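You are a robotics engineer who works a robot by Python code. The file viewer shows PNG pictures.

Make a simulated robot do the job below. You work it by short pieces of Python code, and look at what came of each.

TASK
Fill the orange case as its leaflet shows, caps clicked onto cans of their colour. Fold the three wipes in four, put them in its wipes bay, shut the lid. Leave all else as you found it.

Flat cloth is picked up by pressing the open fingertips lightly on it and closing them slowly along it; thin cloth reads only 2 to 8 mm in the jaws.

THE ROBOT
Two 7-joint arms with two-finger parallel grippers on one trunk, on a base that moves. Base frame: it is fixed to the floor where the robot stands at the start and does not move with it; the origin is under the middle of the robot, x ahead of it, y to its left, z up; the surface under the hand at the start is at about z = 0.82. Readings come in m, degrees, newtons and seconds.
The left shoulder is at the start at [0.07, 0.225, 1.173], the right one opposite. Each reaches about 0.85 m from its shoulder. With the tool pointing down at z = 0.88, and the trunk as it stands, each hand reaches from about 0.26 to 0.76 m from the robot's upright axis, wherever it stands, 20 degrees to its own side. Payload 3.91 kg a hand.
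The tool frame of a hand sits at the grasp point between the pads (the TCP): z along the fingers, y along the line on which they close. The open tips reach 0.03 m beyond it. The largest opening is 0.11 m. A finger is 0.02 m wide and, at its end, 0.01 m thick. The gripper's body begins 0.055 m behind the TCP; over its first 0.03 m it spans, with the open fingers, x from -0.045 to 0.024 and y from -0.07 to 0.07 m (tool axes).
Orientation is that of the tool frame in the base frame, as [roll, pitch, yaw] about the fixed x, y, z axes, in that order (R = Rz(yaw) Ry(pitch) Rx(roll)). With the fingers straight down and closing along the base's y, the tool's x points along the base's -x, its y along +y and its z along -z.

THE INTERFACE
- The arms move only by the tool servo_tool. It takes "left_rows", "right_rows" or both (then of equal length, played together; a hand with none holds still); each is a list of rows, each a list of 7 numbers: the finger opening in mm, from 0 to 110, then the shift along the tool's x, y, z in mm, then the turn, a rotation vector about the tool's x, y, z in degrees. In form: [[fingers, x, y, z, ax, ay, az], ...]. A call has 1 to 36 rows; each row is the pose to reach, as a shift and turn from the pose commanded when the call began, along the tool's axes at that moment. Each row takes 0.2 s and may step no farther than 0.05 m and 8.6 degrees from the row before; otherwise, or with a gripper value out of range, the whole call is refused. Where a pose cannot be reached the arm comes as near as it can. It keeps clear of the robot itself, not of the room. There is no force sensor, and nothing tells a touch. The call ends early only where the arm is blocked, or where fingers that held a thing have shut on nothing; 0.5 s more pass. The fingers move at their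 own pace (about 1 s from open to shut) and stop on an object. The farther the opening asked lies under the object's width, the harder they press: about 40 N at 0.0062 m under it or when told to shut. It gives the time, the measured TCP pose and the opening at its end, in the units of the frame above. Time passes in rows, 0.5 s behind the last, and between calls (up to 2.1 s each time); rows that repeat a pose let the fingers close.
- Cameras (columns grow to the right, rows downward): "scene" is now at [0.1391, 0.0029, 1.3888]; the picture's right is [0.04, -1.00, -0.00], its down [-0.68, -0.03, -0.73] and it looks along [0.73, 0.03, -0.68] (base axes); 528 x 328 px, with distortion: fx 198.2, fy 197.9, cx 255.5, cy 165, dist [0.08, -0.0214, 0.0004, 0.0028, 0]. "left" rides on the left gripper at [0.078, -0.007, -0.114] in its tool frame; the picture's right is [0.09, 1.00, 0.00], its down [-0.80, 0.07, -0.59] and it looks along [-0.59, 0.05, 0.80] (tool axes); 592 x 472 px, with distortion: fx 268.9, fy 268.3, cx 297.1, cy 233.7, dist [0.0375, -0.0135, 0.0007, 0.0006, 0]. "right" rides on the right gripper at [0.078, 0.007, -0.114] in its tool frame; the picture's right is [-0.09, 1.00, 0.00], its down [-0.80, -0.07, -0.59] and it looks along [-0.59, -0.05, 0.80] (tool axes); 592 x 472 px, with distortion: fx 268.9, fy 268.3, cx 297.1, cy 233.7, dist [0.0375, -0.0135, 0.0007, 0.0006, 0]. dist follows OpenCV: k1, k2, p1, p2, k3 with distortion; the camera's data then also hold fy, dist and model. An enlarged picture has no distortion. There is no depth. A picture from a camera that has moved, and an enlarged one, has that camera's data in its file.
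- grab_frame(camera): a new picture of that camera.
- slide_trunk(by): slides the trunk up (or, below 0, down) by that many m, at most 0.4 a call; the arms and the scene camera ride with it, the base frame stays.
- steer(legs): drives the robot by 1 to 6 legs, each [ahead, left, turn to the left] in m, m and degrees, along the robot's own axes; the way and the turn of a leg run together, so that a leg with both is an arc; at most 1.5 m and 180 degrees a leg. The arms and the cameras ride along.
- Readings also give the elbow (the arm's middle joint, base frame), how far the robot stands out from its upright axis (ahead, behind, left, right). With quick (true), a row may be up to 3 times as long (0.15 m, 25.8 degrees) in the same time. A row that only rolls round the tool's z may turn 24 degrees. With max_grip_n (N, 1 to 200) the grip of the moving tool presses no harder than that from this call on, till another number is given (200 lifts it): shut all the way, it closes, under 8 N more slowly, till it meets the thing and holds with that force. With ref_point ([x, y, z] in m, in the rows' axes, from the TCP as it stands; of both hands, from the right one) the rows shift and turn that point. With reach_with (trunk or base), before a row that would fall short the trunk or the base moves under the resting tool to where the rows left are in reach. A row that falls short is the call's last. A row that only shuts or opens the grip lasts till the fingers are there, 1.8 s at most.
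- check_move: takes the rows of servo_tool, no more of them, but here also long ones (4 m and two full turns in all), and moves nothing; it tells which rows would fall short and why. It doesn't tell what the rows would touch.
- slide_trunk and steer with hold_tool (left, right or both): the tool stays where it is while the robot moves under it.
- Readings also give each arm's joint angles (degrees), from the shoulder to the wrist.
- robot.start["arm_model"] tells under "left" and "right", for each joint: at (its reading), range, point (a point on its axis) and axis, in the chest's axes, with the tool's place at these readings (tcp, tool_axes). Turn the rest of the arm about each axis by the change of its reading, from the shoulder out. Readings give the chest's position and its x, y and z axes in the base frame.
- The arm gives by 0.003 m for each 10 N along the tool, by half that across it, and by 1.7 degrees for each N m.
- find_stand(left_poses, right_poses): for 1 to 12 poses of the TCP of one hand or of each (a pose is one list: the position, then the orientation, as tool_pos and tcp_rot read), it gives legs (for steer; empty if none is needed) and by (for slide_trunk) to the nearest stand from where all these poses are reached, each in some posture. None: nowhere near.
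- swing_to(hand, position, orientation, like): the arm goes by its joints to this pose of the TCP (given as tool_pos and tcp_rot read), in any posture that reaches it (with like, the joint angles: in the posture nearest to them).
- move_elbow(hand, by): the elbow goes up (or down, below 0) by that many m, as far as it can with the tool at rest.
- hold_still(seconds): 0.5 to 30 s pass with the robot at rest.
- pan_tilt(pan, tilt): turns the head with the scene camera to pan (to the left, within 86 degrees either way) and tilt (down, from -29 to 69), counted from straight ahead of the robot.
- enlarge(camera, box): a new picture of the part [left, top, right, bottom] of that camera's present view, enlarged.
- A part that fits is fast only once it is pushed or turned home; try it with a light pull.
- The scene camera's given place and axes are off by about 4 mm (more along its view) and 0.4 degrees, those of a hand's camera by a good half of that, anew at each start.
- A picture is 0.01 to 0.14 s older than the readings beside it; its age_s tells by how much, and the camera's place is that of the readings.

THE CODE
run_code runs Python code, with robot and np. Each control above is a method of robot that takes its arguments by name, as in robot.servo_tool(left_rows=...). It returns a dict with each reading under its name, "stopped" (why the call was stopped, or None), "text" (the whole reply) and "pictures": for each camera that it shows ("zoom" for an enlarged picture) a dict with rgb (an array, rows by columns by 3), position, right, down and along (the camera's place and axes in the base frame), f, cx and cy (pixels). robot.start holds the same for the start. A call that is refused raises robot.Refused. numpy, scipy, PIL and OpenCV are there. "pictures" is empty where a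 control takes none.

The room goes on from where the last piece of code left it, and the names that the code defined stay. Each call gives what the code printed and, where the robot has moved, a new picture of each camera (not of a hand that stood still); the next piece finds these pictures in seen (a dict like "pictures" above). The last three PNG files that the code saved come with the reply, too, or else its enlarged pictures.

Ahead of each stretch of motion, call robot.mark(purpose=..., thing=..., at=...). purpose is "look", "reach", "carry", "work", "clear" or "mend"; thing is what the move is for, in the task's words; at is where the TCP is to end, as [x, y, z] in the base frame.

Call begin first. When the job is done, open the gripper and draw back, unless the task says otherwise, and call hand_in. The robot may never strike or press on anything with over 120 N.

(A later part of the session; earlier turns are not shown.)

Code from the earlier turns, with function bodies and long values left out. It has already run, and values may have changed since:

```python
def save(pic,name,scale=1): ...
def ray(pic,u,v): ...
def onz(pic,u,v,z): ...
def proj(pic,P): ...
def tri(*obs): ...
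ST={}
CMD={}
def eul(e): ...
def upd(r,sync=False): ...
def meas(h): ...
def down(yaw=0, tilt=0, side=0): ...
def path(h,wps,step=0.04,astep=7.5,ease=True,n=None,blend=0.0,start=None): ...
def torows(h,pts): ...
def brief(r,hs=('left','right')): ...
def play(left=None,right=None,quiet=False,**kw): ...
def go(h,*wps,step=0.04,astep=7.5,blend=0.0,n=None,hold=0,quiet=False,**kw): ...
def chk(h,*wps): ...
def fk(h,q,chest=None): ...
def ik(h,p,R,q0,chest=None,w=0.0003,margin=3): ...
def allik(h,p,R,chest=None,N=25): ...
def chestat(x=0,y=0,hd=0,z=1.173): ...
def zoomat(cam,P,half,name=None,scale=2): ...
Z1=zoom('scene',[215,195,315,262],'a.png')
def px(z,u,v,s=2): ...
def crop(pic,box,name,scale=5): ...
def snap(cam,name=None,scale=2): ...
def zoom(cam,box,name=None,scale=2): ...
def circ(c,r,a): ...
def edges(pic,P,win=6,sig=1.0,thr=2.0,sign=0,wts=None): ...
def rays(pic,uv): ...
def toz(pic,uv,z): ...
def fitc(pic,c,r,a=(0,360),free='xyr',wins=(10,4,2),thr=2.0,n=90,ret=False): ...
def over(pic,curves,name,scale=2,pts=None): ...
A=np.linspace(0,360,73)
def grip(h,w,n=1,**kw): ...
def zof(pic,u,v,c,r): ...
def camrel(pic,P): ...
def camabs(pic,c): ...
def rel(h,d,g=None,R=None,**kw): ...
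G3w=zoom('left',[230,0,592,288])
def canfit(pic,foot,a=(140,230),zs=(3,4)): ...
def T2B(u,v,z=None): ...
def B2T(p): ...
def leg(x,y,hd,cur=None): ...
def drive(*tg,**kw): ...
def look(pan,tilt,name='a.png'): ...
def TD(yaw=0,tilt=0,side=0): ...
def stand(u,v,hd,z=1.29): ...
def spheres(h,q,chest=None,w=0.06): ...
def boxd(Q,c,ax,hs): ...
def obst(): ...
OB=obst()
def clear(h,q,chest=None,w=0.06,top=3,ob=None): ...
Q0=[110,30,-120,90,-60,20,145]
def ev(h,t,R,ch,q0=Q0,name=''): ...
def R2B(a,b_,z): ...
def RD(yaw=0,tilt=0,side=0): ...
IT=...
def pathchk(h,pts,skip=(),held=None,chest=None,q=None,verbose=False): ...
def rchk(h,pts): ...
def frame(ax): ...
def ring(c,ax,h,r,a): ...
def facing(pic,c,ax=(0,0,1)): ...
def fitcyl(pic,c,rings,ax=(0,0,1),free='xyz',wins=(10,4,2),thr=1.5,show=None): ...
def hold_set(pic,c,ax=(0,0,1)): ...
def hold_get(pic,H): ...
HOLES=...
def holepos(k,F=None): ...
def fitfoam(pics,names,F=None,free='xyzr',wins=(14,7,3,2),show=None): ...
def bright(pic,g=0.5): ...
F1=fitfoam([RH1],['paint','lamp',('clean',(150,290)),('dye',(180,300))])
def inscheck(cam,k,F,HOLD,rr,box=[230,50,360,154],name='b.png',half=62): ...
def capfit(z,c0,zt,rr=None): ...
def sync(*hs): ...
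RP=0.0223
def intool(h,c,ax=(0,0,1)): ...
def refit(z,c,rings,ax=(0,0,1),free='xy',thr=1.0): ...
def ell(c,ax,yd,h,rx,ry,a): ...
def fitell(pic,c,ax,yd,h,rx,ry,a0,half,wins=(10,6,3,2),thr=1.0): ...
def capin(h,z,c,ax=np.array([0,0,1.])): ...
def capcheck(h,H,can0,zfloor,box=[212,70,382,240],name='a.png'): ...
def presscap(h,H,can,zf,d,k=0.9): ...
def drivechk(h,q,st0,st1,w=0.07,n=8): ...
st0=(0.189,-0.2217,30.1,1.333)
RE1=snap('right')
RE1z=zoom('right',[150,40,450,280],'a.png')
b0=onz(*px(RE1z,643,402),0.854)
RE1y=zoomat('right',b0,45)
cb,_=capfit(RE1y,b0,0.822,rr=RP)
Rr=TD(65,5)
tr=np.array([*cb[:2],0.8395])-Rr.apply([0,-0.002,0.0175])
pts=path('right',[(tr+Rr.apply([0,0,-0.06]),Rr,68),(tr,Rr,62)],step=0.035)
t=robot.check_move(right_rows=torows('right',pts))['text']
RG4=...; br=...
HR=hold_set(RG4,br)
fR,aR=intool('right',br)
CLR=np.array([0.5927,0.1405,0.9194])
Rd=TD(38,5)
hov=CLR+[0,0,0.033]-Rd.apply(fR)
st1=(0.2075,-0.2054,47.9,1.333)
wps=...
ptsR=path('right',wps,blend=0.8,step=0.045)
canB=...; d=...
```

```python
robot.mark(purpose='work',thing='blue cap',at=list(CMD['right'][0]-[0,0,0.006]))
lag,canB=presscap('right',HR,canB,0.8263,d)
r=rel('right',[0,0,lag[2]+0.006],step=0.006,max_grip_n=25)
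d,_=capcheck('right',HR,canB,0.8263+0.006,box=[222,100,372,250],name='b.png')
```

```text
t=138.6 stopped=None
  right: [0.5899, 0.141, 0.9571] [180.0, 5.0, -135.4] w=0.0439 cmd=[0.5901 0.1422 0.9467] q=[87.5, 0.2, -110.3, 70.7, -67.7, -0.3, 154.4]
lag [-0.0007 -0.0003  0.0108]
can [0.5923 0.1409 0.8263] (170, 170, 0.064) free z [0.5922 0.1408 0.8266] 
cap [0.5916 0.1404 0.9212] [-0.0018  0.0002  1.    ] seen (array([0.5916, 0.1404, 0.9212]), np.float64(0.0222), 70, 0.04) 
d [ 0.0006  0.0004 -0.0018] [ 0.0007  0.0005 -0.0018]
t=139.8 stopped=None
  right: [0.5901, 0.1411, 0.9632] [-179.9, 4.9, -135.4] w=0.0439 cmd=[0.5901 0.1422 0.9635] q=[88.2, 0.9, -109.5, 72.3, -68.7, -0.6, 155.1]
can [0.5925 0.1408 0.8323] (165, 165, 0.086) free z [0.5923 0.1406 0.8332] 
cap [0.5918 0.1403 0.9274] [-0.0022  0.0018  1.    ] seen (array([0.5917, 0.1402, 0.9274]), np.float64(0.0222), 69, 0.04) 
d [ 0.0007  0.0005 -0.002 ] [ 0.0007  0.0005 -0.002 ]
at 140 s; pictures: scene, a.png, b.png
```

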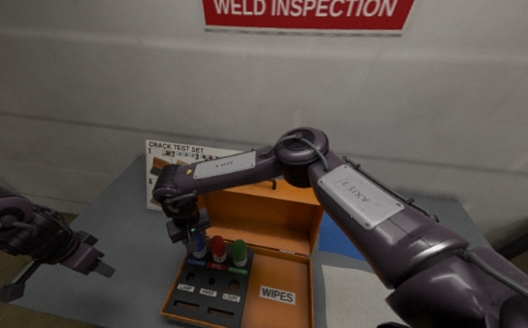

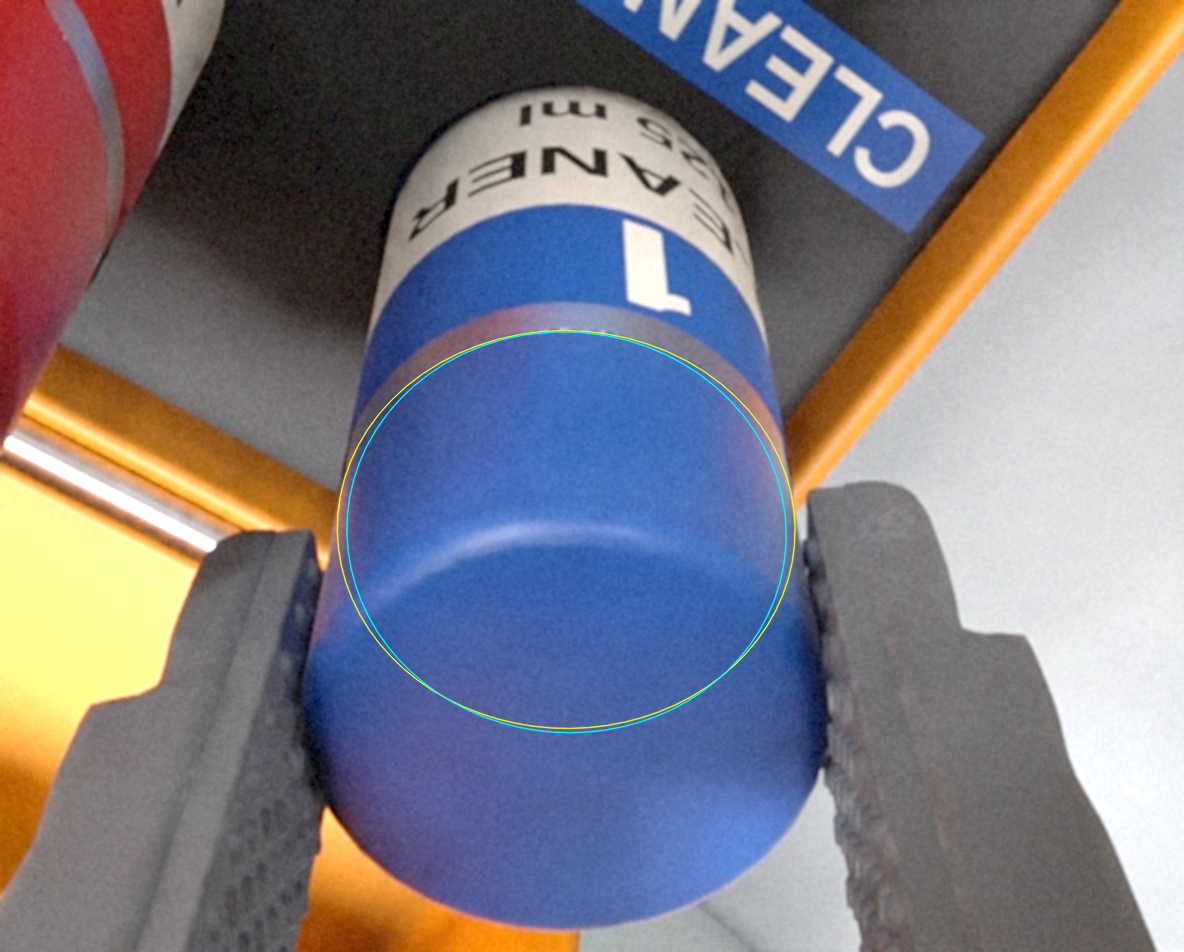

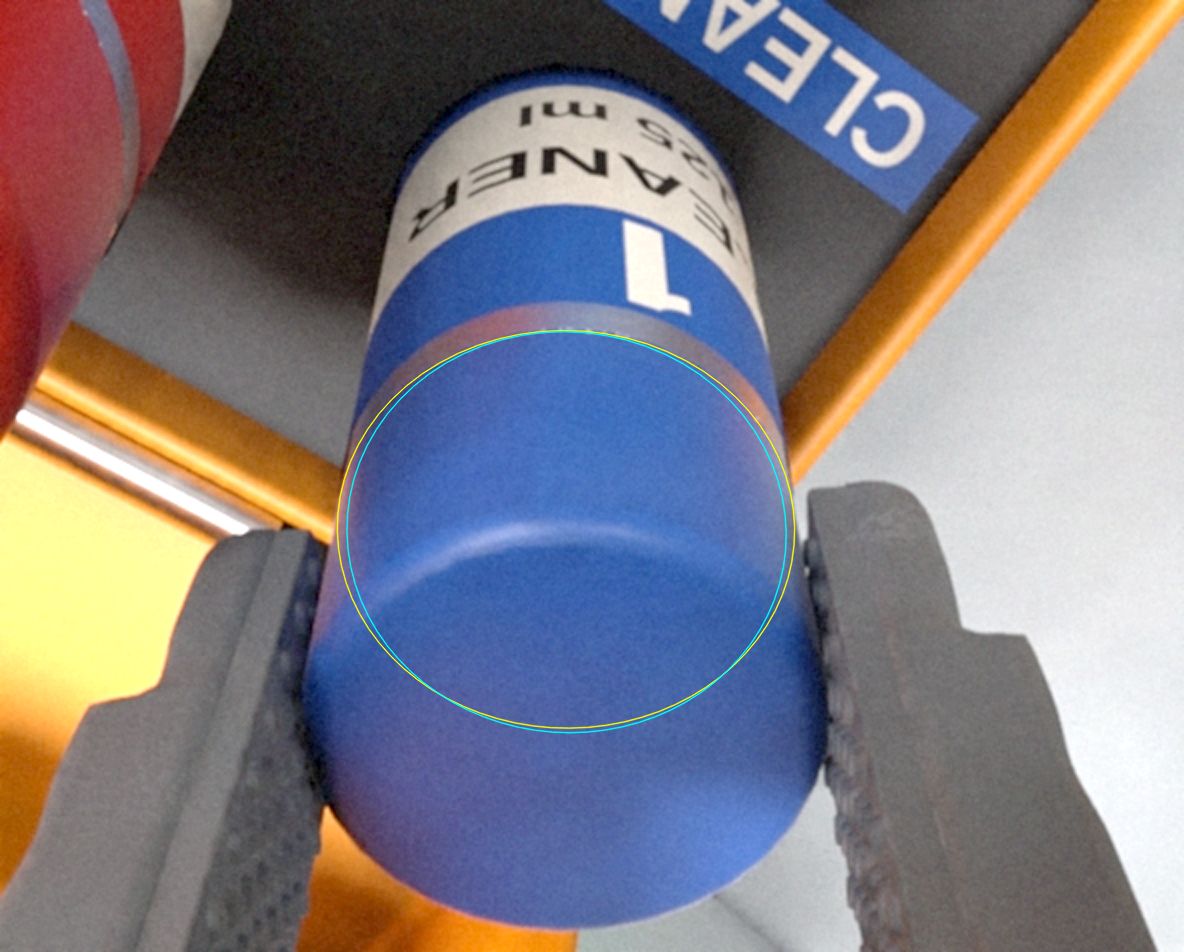

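```python
r=rel('right',[0,0,-0.0068],n=2,quiet=True)
robot.mark(purpose='clear',thing='blue cap',at=list(T2B(0.55,0.0,1.01)))
r=grip('right',56,quiet=True)
IT['bluecan']=(0.606,0.070,0.023,0.952)
OB['block2']=(np.array([0.777,-0.654,0.846]),np.eye(3),np.array([0.006,0.037,0.025]))
p,R=CMD['right']
Rp=TD(-5,18);lo=T2B(0.892,-0.706,0.892)
wps=[(p+[0,0,0.025],None,58),(T2B(0.585,0.058,1.005),None,58),(T2B(0.535,-0.07,1.012),TD(42,0),60),(T2B(0.555,-0.27,0.99),TD(40,0),62),(T2B(0.60,-0.43,0.975),TD(25,0),64),(T2B(0.75,-0.62,0.98),TD(5,12),64),(lo+Rp.apply([0,0,-0.07]),Rp,64)]
ptsR=path('right',wps,blend=0.6,step=0.045)
q=pathchk('right',ptsR[1:]);rchk('right',ptsR)
pathchk('right',path('right',[(lo,Rp,58)],start=ptsR[-1][:2]),skip=('loupe',),q=q)
ch=stand(*st0)
for yw in(40,50): 
    q,e,a=ik('right',T2B(0.526,-0.074,0.896),TD(yw,18),Q0,ch);pathchk('right',[(T2B(0.526,-0.074,0.896),TD(yw,18),50)],q=q)
```

```text
n 22 short 0.0 q_end [  91.   89. -124.   56.  -44.   15.  102.] [(0.019, 'redcan', 'finger', 0), (0.026, 'bluecan', 'finger', 0), (0.028, 'greencan', 'finger', 2), (0.041, 'lidtop', 'body', 0), (0.046, 'loupe', 'finger', 21)]
every row is in reach
n 3 short 0.0 q_end [  69.   75. -126.   41.  -23.   27.  119.] [(0.08, 'block2', 'cam', 2), (0.149, 'wall', 'body', 2), (0.23, 'paint', 'body', 2), (0.29, 'lidtop', 'upper', 2), (0.291, 'lidR', 'upper', 2)]
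n 1 short 0.0 q_end [  84.   18. -124.  112.  -55.  -36.  170.] [(0.022, 'greencan', 'body', 0), (0.063, 'redcan', 'body', 0), (0.109, 'bluecan', 'body', 0), (0.127, 'lidtop', 'fore', 0), (0.138, 'handle', 'fore', 0)]
n 1 short 0.0 q_end [  89.   17. -130.  113.  -46.  -33.  159.] [(0.015, 'greencan', 'body', 0), (0.063, 'redcan', 'body', 0), (0.117, 'bluecan', 'body', 0), (0.13, 'lidtop', 'fore', 0), (0.141, 'handle', 'fore', 0)]
at 141 s; pictures: scene, right
```

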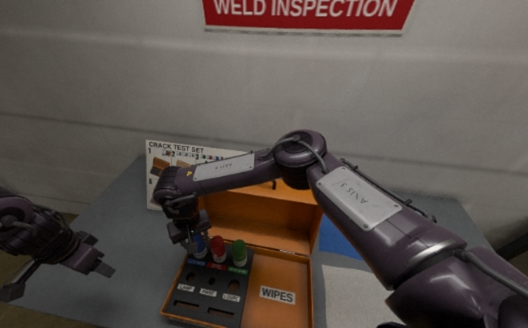

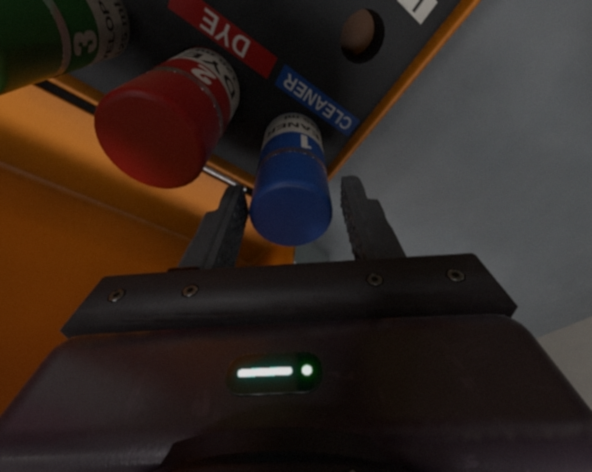

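```python
robot.mark(purpose='reach',thing='loupe',at=list(lo))
r=play(right=ptsR)
RF1=snap('right');RF1z=zoomat('right',lo-[0,0,0.03],65,'a.png')
```

```text
t=146.7 stopped=None
  right: [0.9476, -0.5972, 0.9584] [179.9, 17.9, -178.3] w=0.0651 cmd=[ 0.9477 -0.5961  0.9586] q=[91.2, 90.9, -121.6, 57.6, -45.2, 13.2, 100.7]
at 147 s; pictures: scene, right, a.png
```

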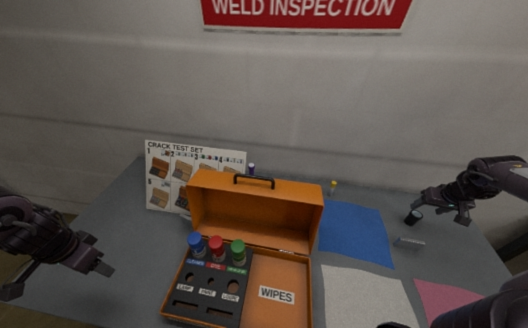

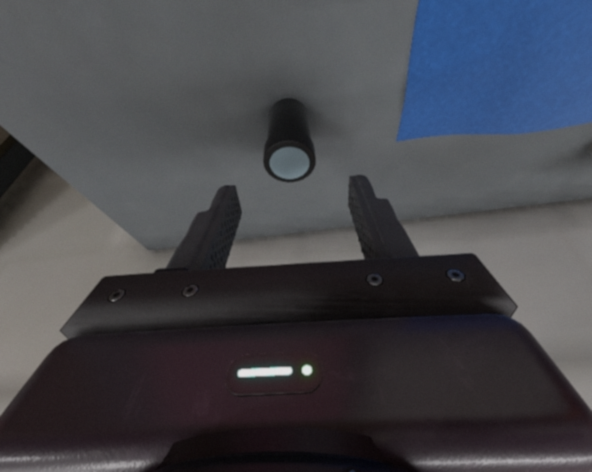

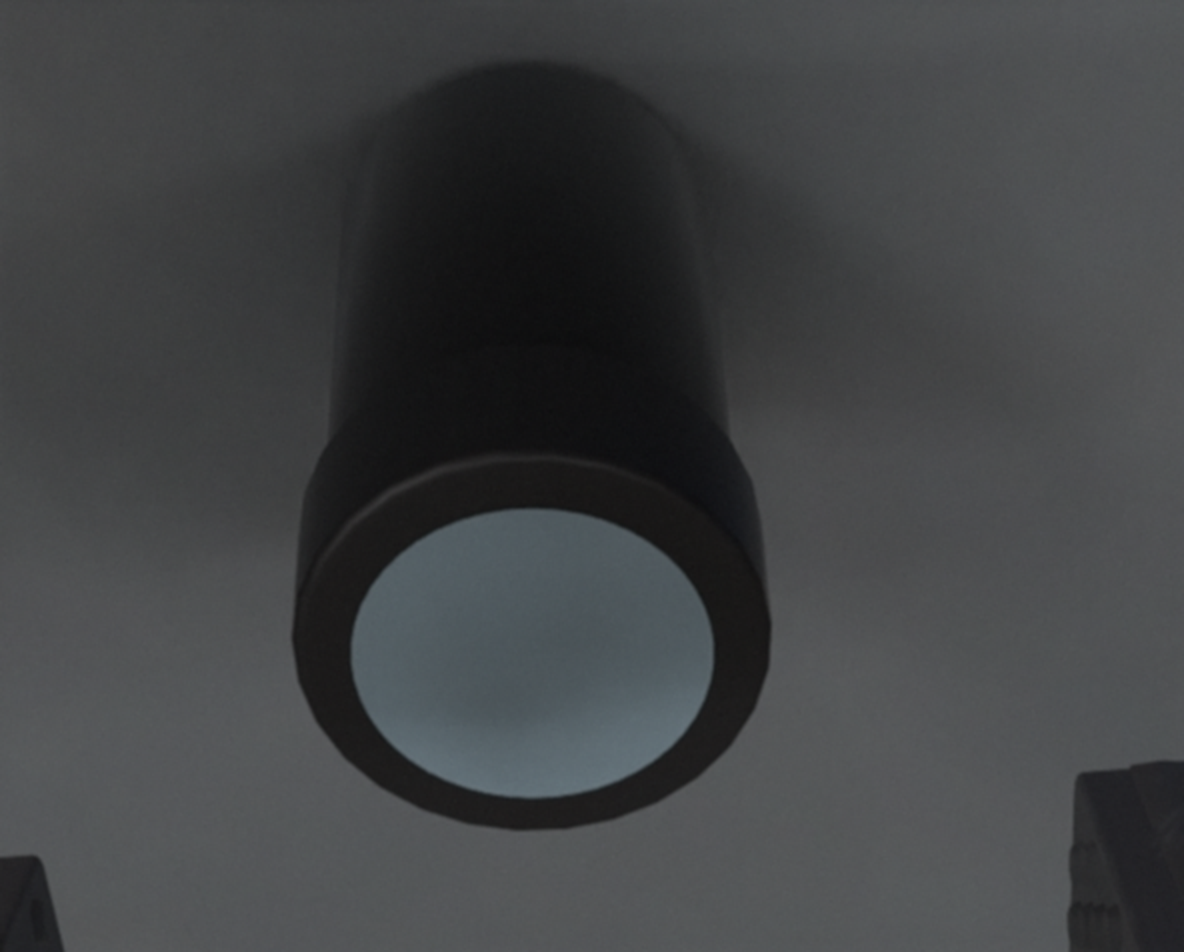

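```python
zb=bright(RF1z,0.7)
l0=onz(*px(RF1z,532,652),0.882);a0=facing(RF1z,l0)
ft=fitc(zb,[*l0[:2],0.822],0.018,a=(a0-62,a0+62),free='xyr',wins=(25,12,5,2),thr=1);print('foot',ft,B2T(ft[0]))
for z in(0.878,0.882,0.886):
    c=onz(*px(RF1z,532,652),z)
    print(z,fitc(zb,c,0.0148,wins=(15,6,2)),fitc(zb,c,0.0195,a=(a0+90,a0+270),wins=(10,4,2)))
print('hole radius',fitc(G3w,[0.532,-0.011,0.8545],0.0188,a=(0,360),wins=(8,4,2)),fitc(Z1,[0.5266,-0.0088,0.851],0.0186))
over(zb,[circ(ft[0],ft[1],A)],'a.png',1)
```

```text
foot (array([ 0.9737, -0.6012,  0.822 ]), np.float64(0.01991), 65, 0.09) [ 0.8957 -0.7123  0.822 ]
0.878 (array([ 0.9759, -0.6016,  0.878 ]), np.float64(0.01548), 90, 0.02) (array([ 0.9751, -0.6016,  0.878 ]), np.float64(0.02011), 90, 0.03)
0.882 (array([ 0.9726, -0.6014,  0.882 ]), np.float64(0.0151), 90, 0.02) (array([ 0.9718, -0.6014,  0.882 ]), np.float64(0.01963), 90, 0.03)
0.886 (array([ 0.9693, -0.6012,  0.886 ]), np.float64(0.01473), 90, 0.02) (array([ 0.9685, -0.6012,  0.886 ]), np.float64(0.01915), 90, 0.03)
hole radius (array([ 0.5326, -0.01  ,  0.8545]), np.float64(0.01866), 70, 0.07) (array([ 0.5268, -0.0084,  0.851 ]), np.float64(0.01843), 90, 0.05)
at 147 s; pictures: a.png
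```

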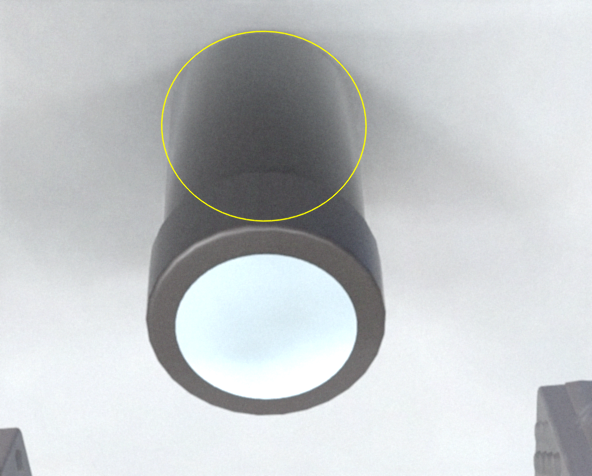

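```python
lc=np.array([0.9718,-0.6013,0.822])
off=meas('right')[0]-CMD['right'][0]
tr=lc+[0,0,0.054]-Rp.apply([0,-0.002,0.018])-0.5*off;print(tr)
r=go('right',(tr+Rp.apply([0,0,-0.035]),Rp,60),(tr,Rp,56),step=0.025)
r=grip('right',25,max_grip_n=20)
RG5=zoom('right',[222,110,372,260],'a.png');zb=bright(RG5,0.7)
fl_=fitc(zb,lc+[0,0,0.061],0.01505,free='xy',wins=(15,6,2));print('lens',fl_)
ff=refit(zb,lc,[(0,0.018,55)]);print(ff)
```

```text
[ 0.9662 -0.5989  0.8932]
t=148.0 stopped=None
  right: [0.9658, -0.5993, 0.8927] [-179.9, 18.2, -178.2] w=0.0559 cmd=[ 0.9662 -0.5989  0.8932] q=[72.4, 77.7, -127.1, 44.8, -24.1, 24.8, 117.3]
t=150.3 stopped=None
  right: [0.9661, -0.5996, 0.8934] [-180.0, 17.8, -178.2] w=0.0386 cmd=[ 0.9662 -0.5989  0.8932] q=[72.4, 77.5, -127.0, 44.3, -24.6, 25.3, 117.0]
lens (array([ 0.9729, -0.6013,  0.883 ]), 0.01505, 90, 0.06)
(array([ 0.9718, -0.6001,  0.822 ]), array([0., 0., 1.]), 37, 37, 0.122)
at 150 s; pictures: scene, right, a.png
```

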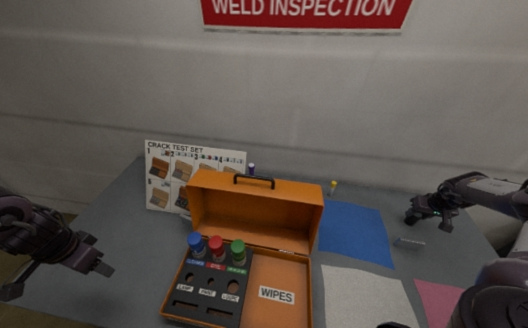

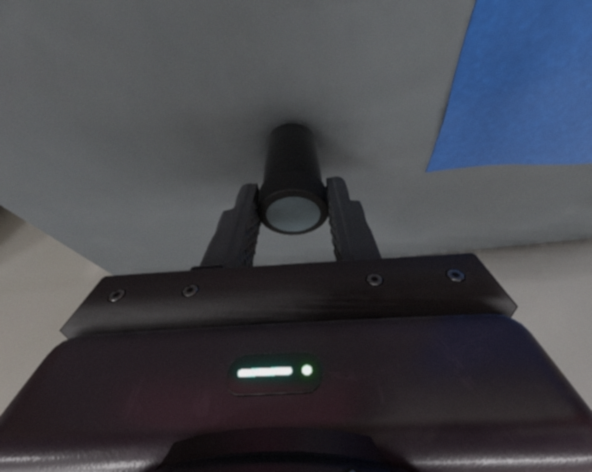

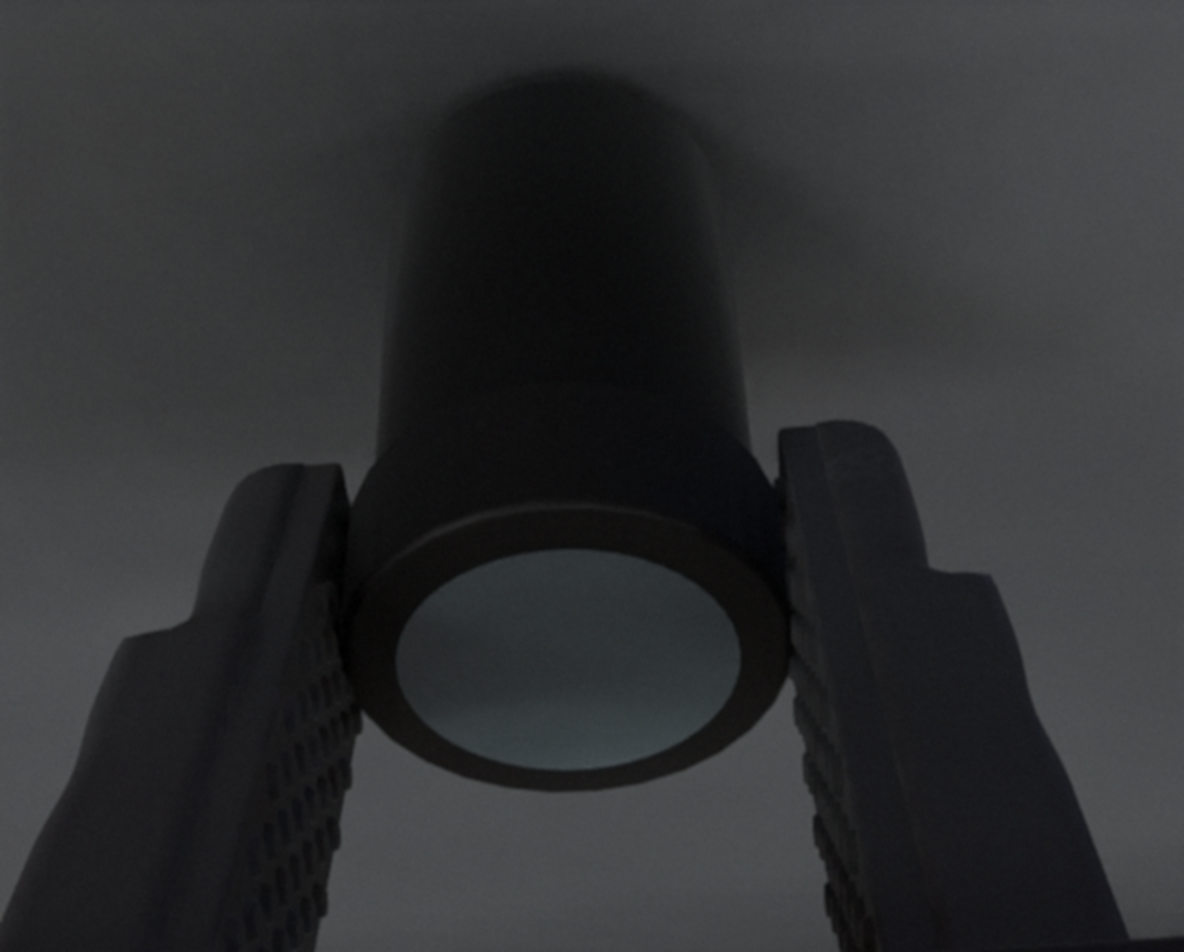

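```python
lc2=np.array([0.9724,-0.6010,0.822]);HOLD=hold_set(RG5,lc2);fR,aR=intool('right',lc2);del IT['loupe']
HOLES['loupe']=(-0.080,-0.072,0.01866);FOAM=F1
Rd=TD(46,18);hov=holepos('loupe')+[0,0,0.012]-Rd.apply(fR)
p=CMD['right'][0]
wps=[(p+[0,0,0.04],),(T2B(0.83,-0.66,0.985),TD(0,15)),(T2B(0.62,-0.45,0.98),TD(25,3)),(T2B(0.55,-0.27,0.975),TD(42,3)),(hov+[0,0,0.035]+T2B(0,-0.02,0),Rd),(hov+[0,0,0.012],Rd),(hov,Rd)]
ptsR=path('right',wps,blend=0.7,step=0.045)
q=pathchk('right',ptsR,held=[(fR+aR*h,0.02) for h in(0.02,0.04)])
t=robot.check_move(right_rows=torows('right',ptsR))['text'];print(t)
if 'every row' in t:
    robot.mark(purpose='carry',thing='loupe',at=list(hov-[0,0,0.04]))
    r=play(right=ptsR)
    RH4=zoom('right',[150,0,500,279]);save(bright(RH4),'a.png',2)
    RH5=zoom('right',[222,80,372,230]);save(bright(RH5),'b.png',2)
```

```text
n 20 short 0.0 q_end [  78.   25. -108.  118.  -68.  -38.  163.] [(0.037, 'greencan', 'finger', 19), (0.041, 'block2', 'held', 4), (0.055, 'lidR', 'body', 13), (0.065, 'lidtop', 'body', 13), (0.066, 'redcan', 'held', 19)]
every row is in reach
t=155.4 stopped=None
  right: [0.5238, -0.0162, 0.9386] [-180.0, 18.0, -127.1] w=0.0386 cmd=[ 0.5243 -0.0153  0.9387] q=[77.0, 26.1, -107.7, 118.9, -69.2, -39.1, 163.3]
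at 155 s; pictures: scene, right, a.png, b.png
```

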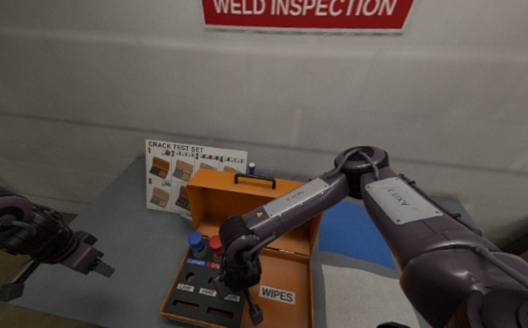

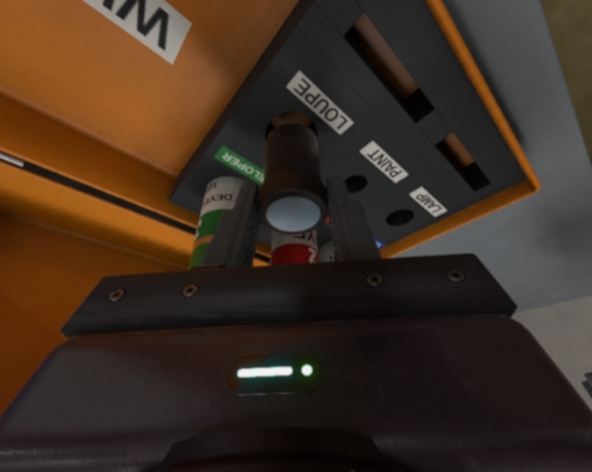

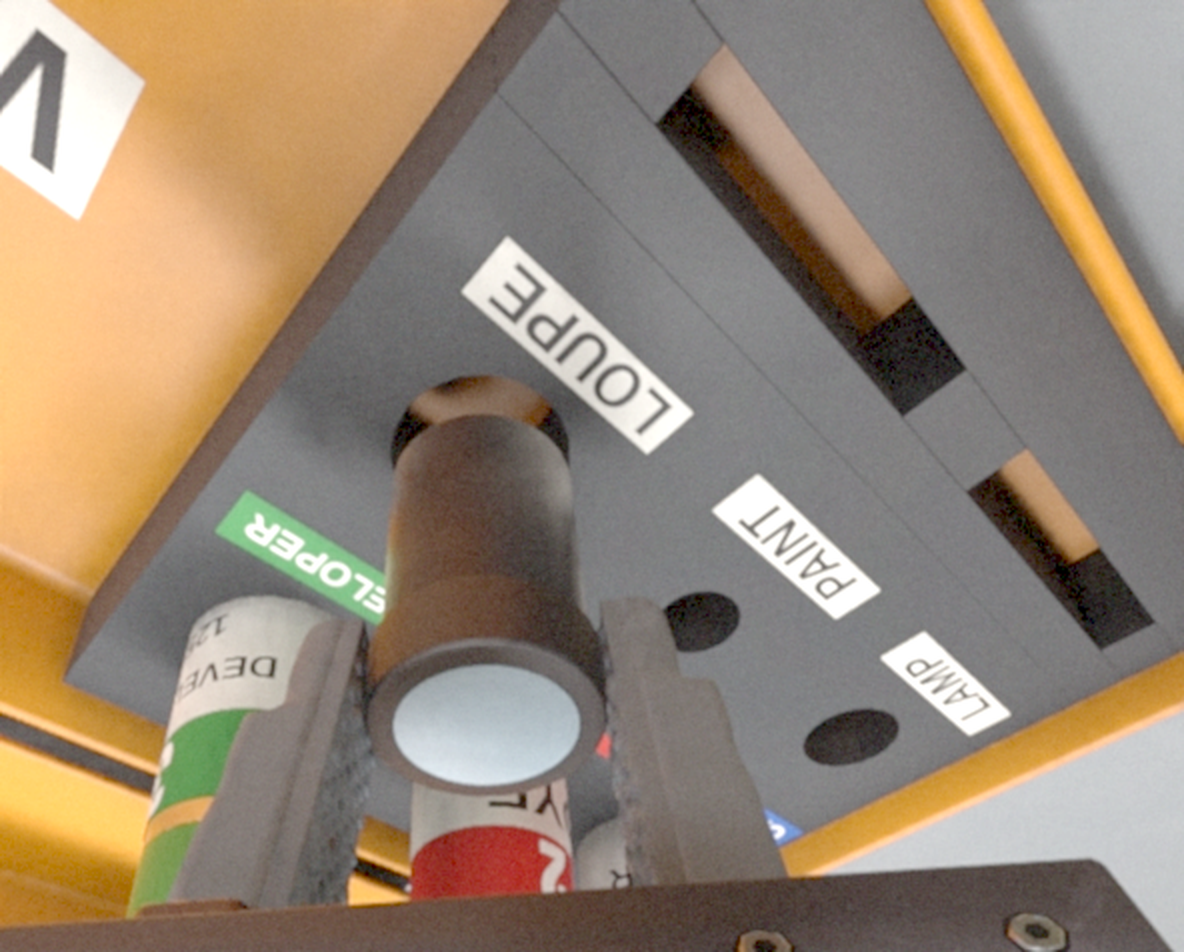

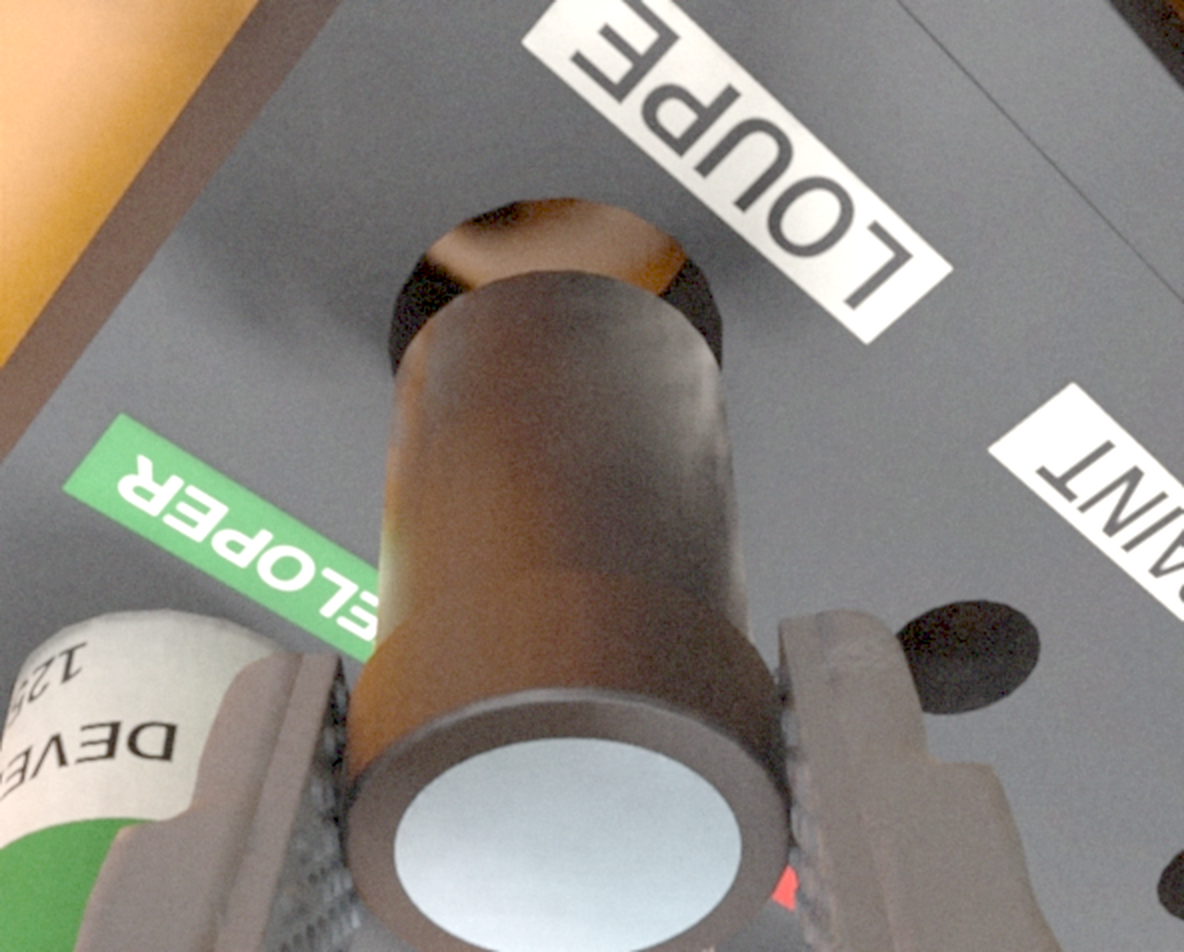

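```python
F3=fitfoam([bright(RH4)],['lamp',('paint',(20,250)),('loupe',(160,310))])
foot,ax=hold_get(RH5,HOLD);print(foot,ax)
zb=bright(RH5);a0=facing(RH5,foot)
print(fitc(zb,foot,0.018,a=(a0-70,a0+70),free='xyr',wins=(8,4,2)))
fb=refit(zb,foot,[(0,0.018,68)],ax);print(fb)
print('lens',refit(zb,foot,[(0.061,0.01505,120)],ax))
def toF(P,F):
    a=np.radians(F[3]);d=np.array(P)[:2]-F[:2];return np.array([d[0]*np.cos(a)+d[1]*np.sin(a),-d[0]*np.sin(a)+d[1]*np.cos(a)])
for uv in[(724,42),(657,124),(902,415),(966,368),(1026,449),(968,491),(1100,648),(1154,622)]: print(toF(onz(*px(RH4,*uv),F3[2]),F3))
print('rim',toF(onz(*px(RH4,1060,195),0.8655),F3),toF(onz(*px(RH4,1085,195),0.8655),F3))
HOLD=hold_set(RH5,fb[0],ax)
d,z=inscheck('right','loupe',F3,HOLD,0.018,box=[230,90,360,194],half=75)
```

```text
foam [0.6013 0.0694 0.8545 6.4294] 162 204 0.19
[ 0.5292 -0.0114  0.8671] [-0.0025 -0.0028  1.    ]
(array([ 0.5297, -0.0112,  0.8671]), np.float64(0.01832), 89, 0.08)
(array([ 0.5294, -0.0115,  0.8671]), array([-0.0025, -0.0028,  1.    ]), 60, 60, 0.129)
lens (array([ 0.5296, -0.0114,  0.8671]), array([-0.0025, -0.0028,  1.    ]), 60, 60, 0.043)
[-0.1573 -0.0908]
[-0.1439 -0.0903]
[-0.1438 -0.0137]
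[-0.1572 -0.0136]
[-0.1571  0.0137]
[-0.1441  0.0146]
[-0.144  0.09 ]
[-0.1569  0.0907]
rim [-0.1811 -0.039 ] [-0.1838 -0.036 ]
hole (array([ 0.5298, -0.011 ,  0.8545]), 0.01866, 88, 0.05) foot [ 0.5294 -0.0115  0.8671] [-0.0025 -0.0028  1.    ] d [ 0.0004  0.0005 -0.0126]
at 155 s; pictures: b.png
```

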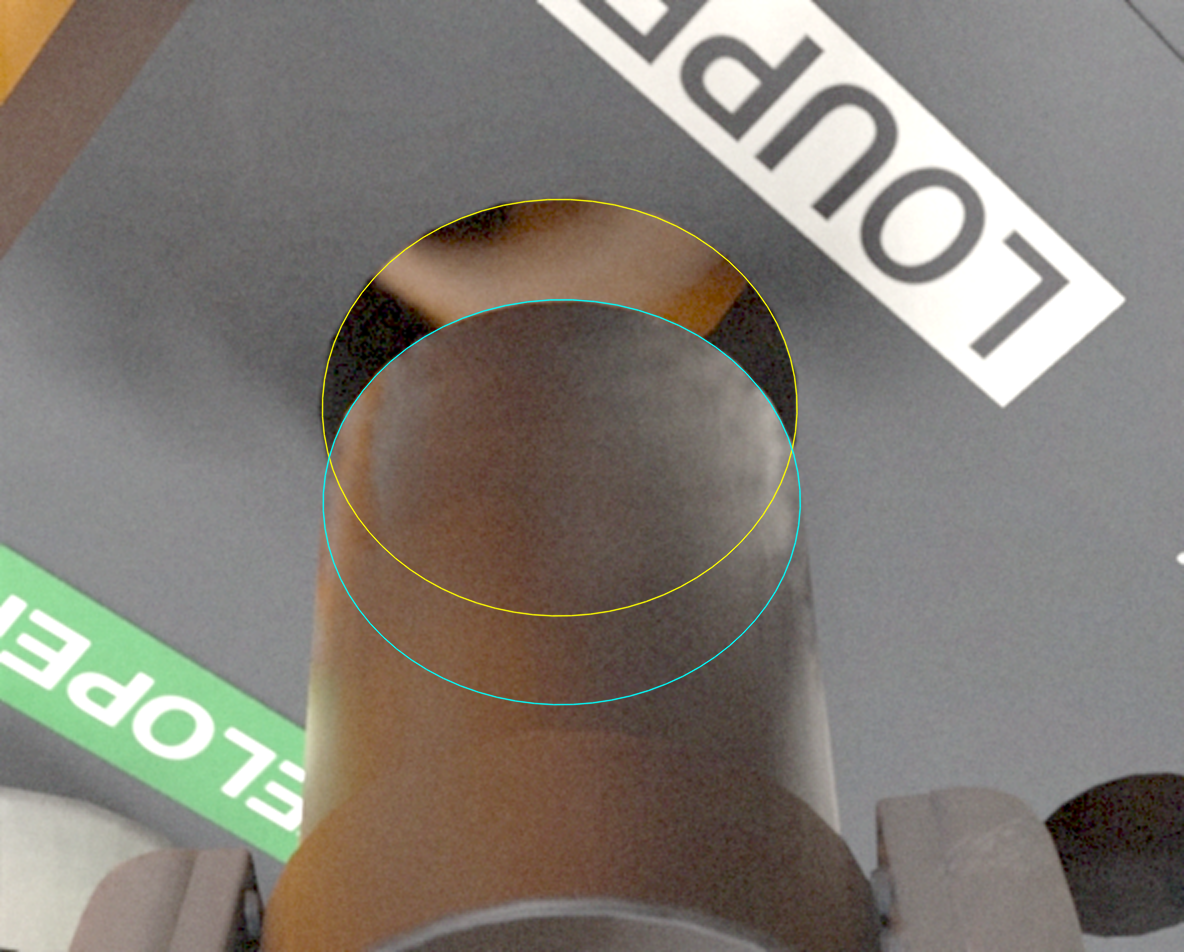

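```python
def insert(h,k,F,H,rr,d,box,half=70,tol=0.0011):
    r=rel(h,[d[0]*0.7,d[1]*0.7,d[2]+0.002],n=3,quiet=True)
    for i in range(3):
        d,z=inscheck(h,k,F,H,rr,box=box,half=half,name='a.png')
        if np.hypot(*d[:2])<tol: break
        rel(h,[d[0]*0.8,d[1]*0.8,-0.0003],n=1,hold=1,quiet=True)
    else: return None
    p=CMD[h][0]+[d[0]*0.8,d[1]*0.8,0];e0=meas(h)[0][2]-p[2]
    r=go(h,(p+[0,0,-0.0005],),(p+[0,0,d[2]-0.006],),step=0.003)
    lag=meas(h)[0][2]-CMD[h][0][2]-e0;print('lag',round(lag,4))
    d,z=inscheck(h,k,F,H,rr,box=box,half=half,name='b.png')
    return d,lag
res=insert('right','loupe',F3,HOLD,0.018,d,[230,90,360,194])
```

```text
hole (array([ 0.5299, -0.0109,  0.8545]), 0.01866, 90, 0.07) foot [ 0.5303 -0.0111  0.8564] [-0.0027 -0.0029  1.    ] d [-0.0004  0.0002 -0.0019]
t=157.5 stopped=None
  right: [0.524, -0.0158, 0.9196] [-180.0, 18.0, -127.1] w=0.0386 cmd=[ 0.5242 -0.0148  0.9201] q=[74.9, 26.1, -109.1, 116.5, -65.7, -40.8, 159.7]
lag -0.0004
hole (array([ 0.5299, -0.0109,  0.8545]), 0.01866, 88, 0.06) foot [ 0.5296 -0.0111  0.8482] [-0.0021 -0.0023  1.    ] d [0.0003 0.0002 0.0063]
at 158 s; pictures: scene, right, a.png, b.png
```

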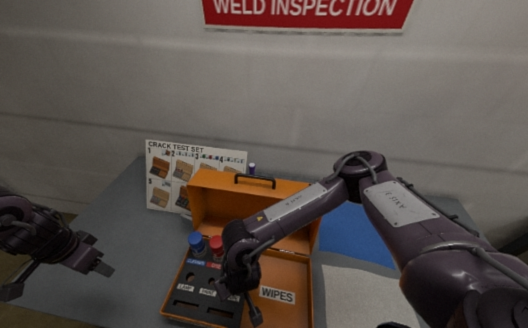

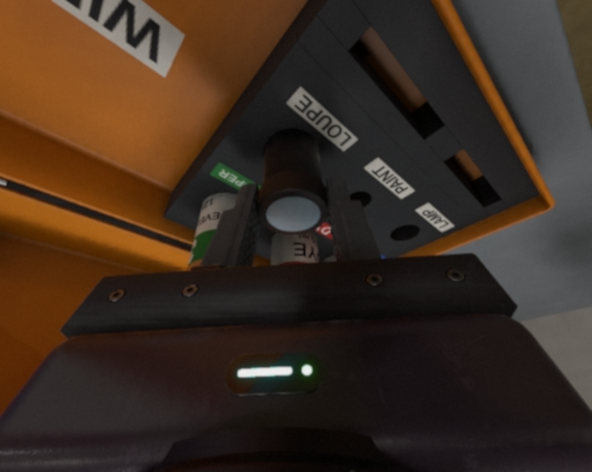

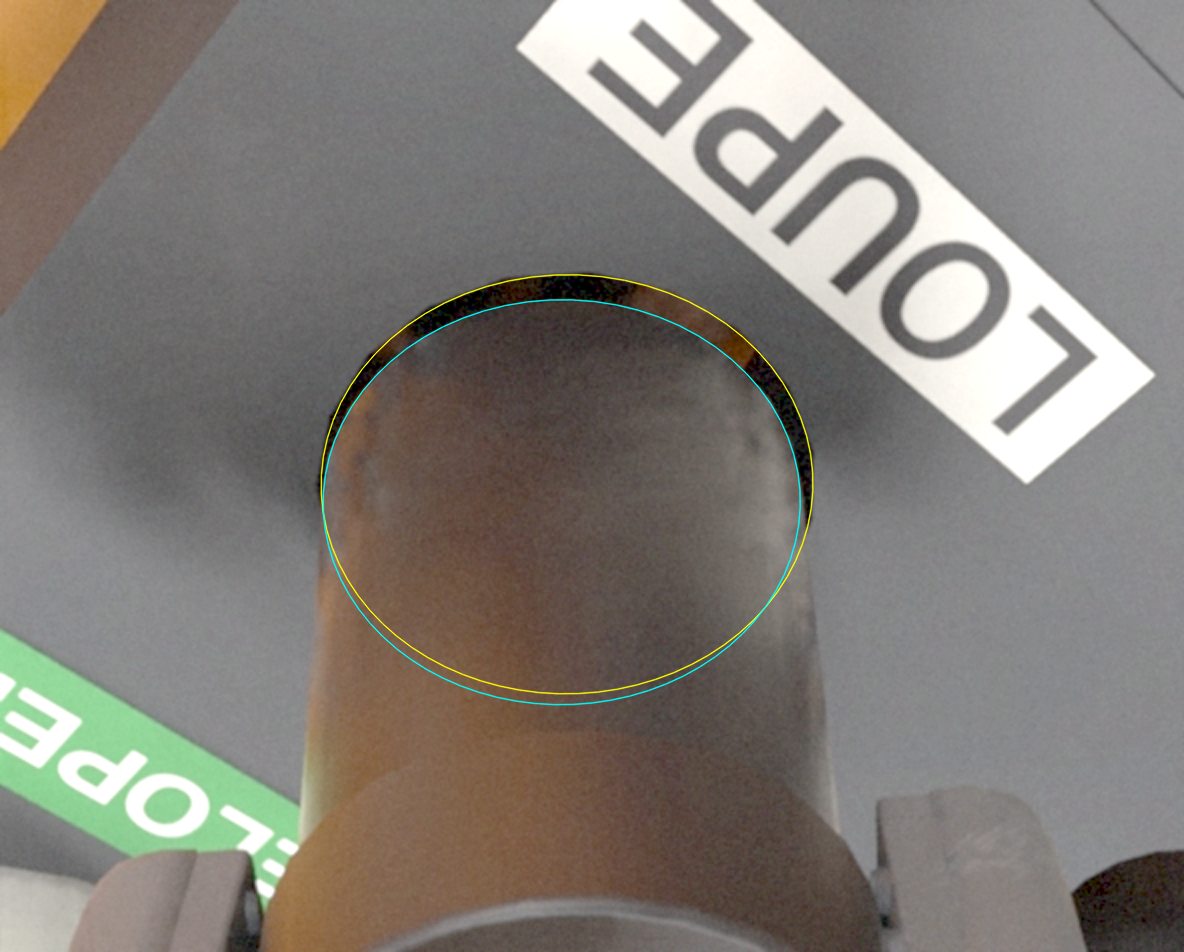

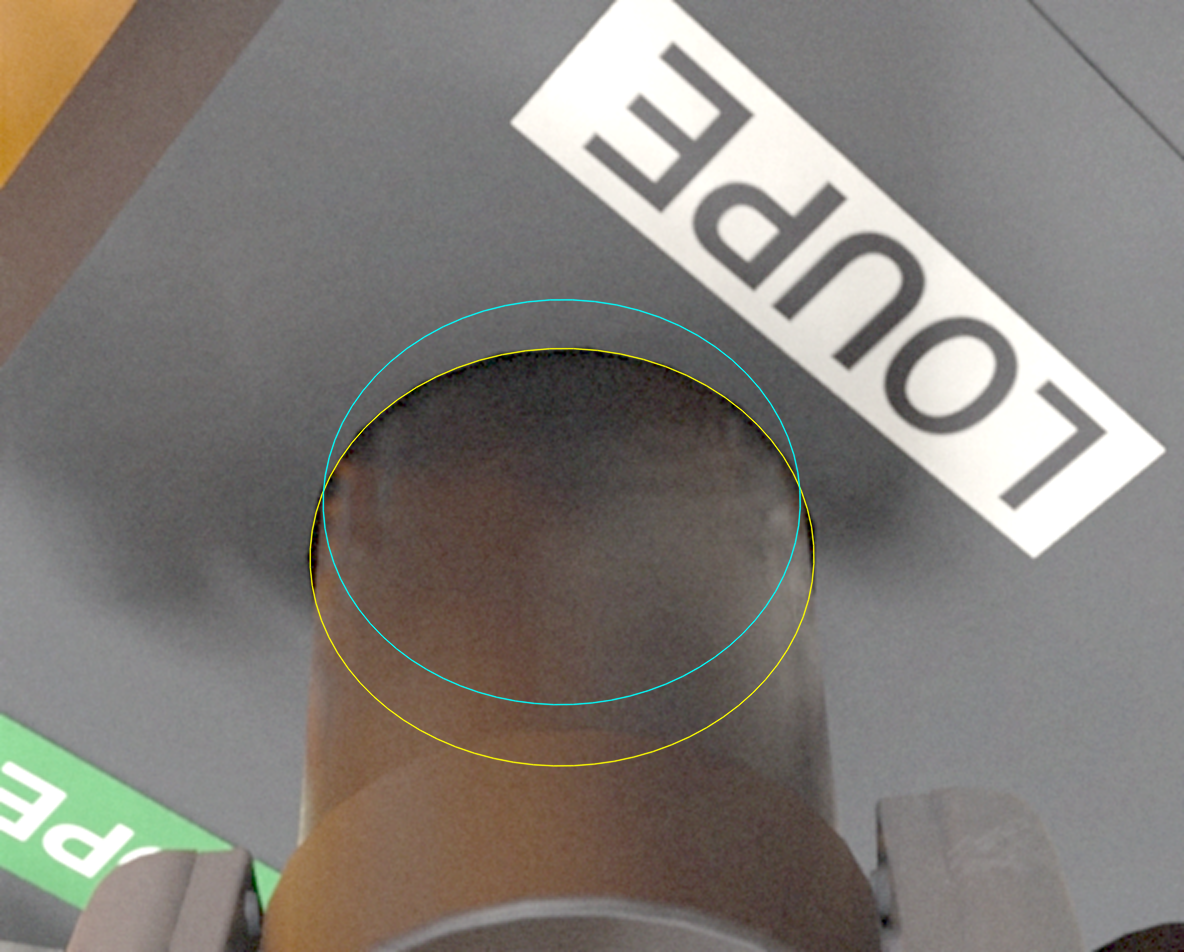

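```python
r=rel('right',[0.0002,0.0002,-0.0228],step=0.008)
robot.mark(purpose='clear',thing='loupe',at=list(T2B(0.52,-0.12,0.97)))
r=grip('right',52,quiet=True)
IT['loupe']=(0.526,-0.074,0.02,0.886)
p,R=CMD['right']
Rp=TD(15,18);pm=T2B(0.98,-0.414,0.905)
wps=[(p+R.apply([0,0,-0.02])+[0,0,0.035],None,52),(T2B(0.53,-0.2,0.975),TD(44,5),52),(T2B(0.575,-0.39,0.975),TD(35,0),50),(T2B(0.72,-0.46,0.98),TD(22,5),50),(T2B(0.88,-0.44,0.985),Rp,48),(pm+Rp.apply([0,0,-0.065]),Rp,48)]
ptsR=path('right',wps,blend=0.6,step=0.045)
q=pathchk('right',ptsR[1:]);pathchk('right',path('right',[(pm,Rp,40)],start=ptsR[-1][:2]),skip=('paint',),q=q)
t=robot.check_move(right_rows=torows('right',ptsR))['text'];print(t)
if 'every row' in t:
    robot.mark(purpose='reach',thing='paint marker',at=list(pm))
    r=play(right=ptsR)
    RI1z=zoomat('right',pm-[0,0,0.035],70,'a.png')
```

```text
t=158.6 stopped=None
  right: [0.5245, -0.0159, 0.8969] [-179.9, 18.0, -127.1] w=0.0386 cmd=[ 0.5244 -0.0146  0.8973] q=[72.4, 26.1, -110.9, 113.5, -61.1, -42.6, 155.4]
n 18 short 0.0 q_end [  83.   63. -106.   58.  -52.    5.  104.] [(0.032, 'paint', 'finger', 17), (0.035, 'loupe', 'finger', 0), (0.04, 'greencan', 'finger', 0), (0.053, 'lidR', 'body', 9), (0.06, 'lidtop', 'body', 9)]
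n 3 short 0.0 q_end [  74.   52. -107.   41.  -44.   11.  104.] [(0.052, 'wall', 'body', 2), (0.118, 'lidback', 'j5', 2), (0.118, 'lidtop', 'j5', 2), (0.119, 'lidR', 'j5', 2), (0.199, 'block2', 'cam', 2)]
every row is in reach
t=164.3 stopped=None
  right: [1.0034, -0.3038, 0.9665] [-180.0, 17.9, -158.2] w=0.0488 cmd=[ 1.0035 -0.3025  0.9668] q=[84.5, 64.8, -106.7, 60.5, -52.1, 4.0, 105.0]
at 164 s; pictures: scene, right, a.png
```

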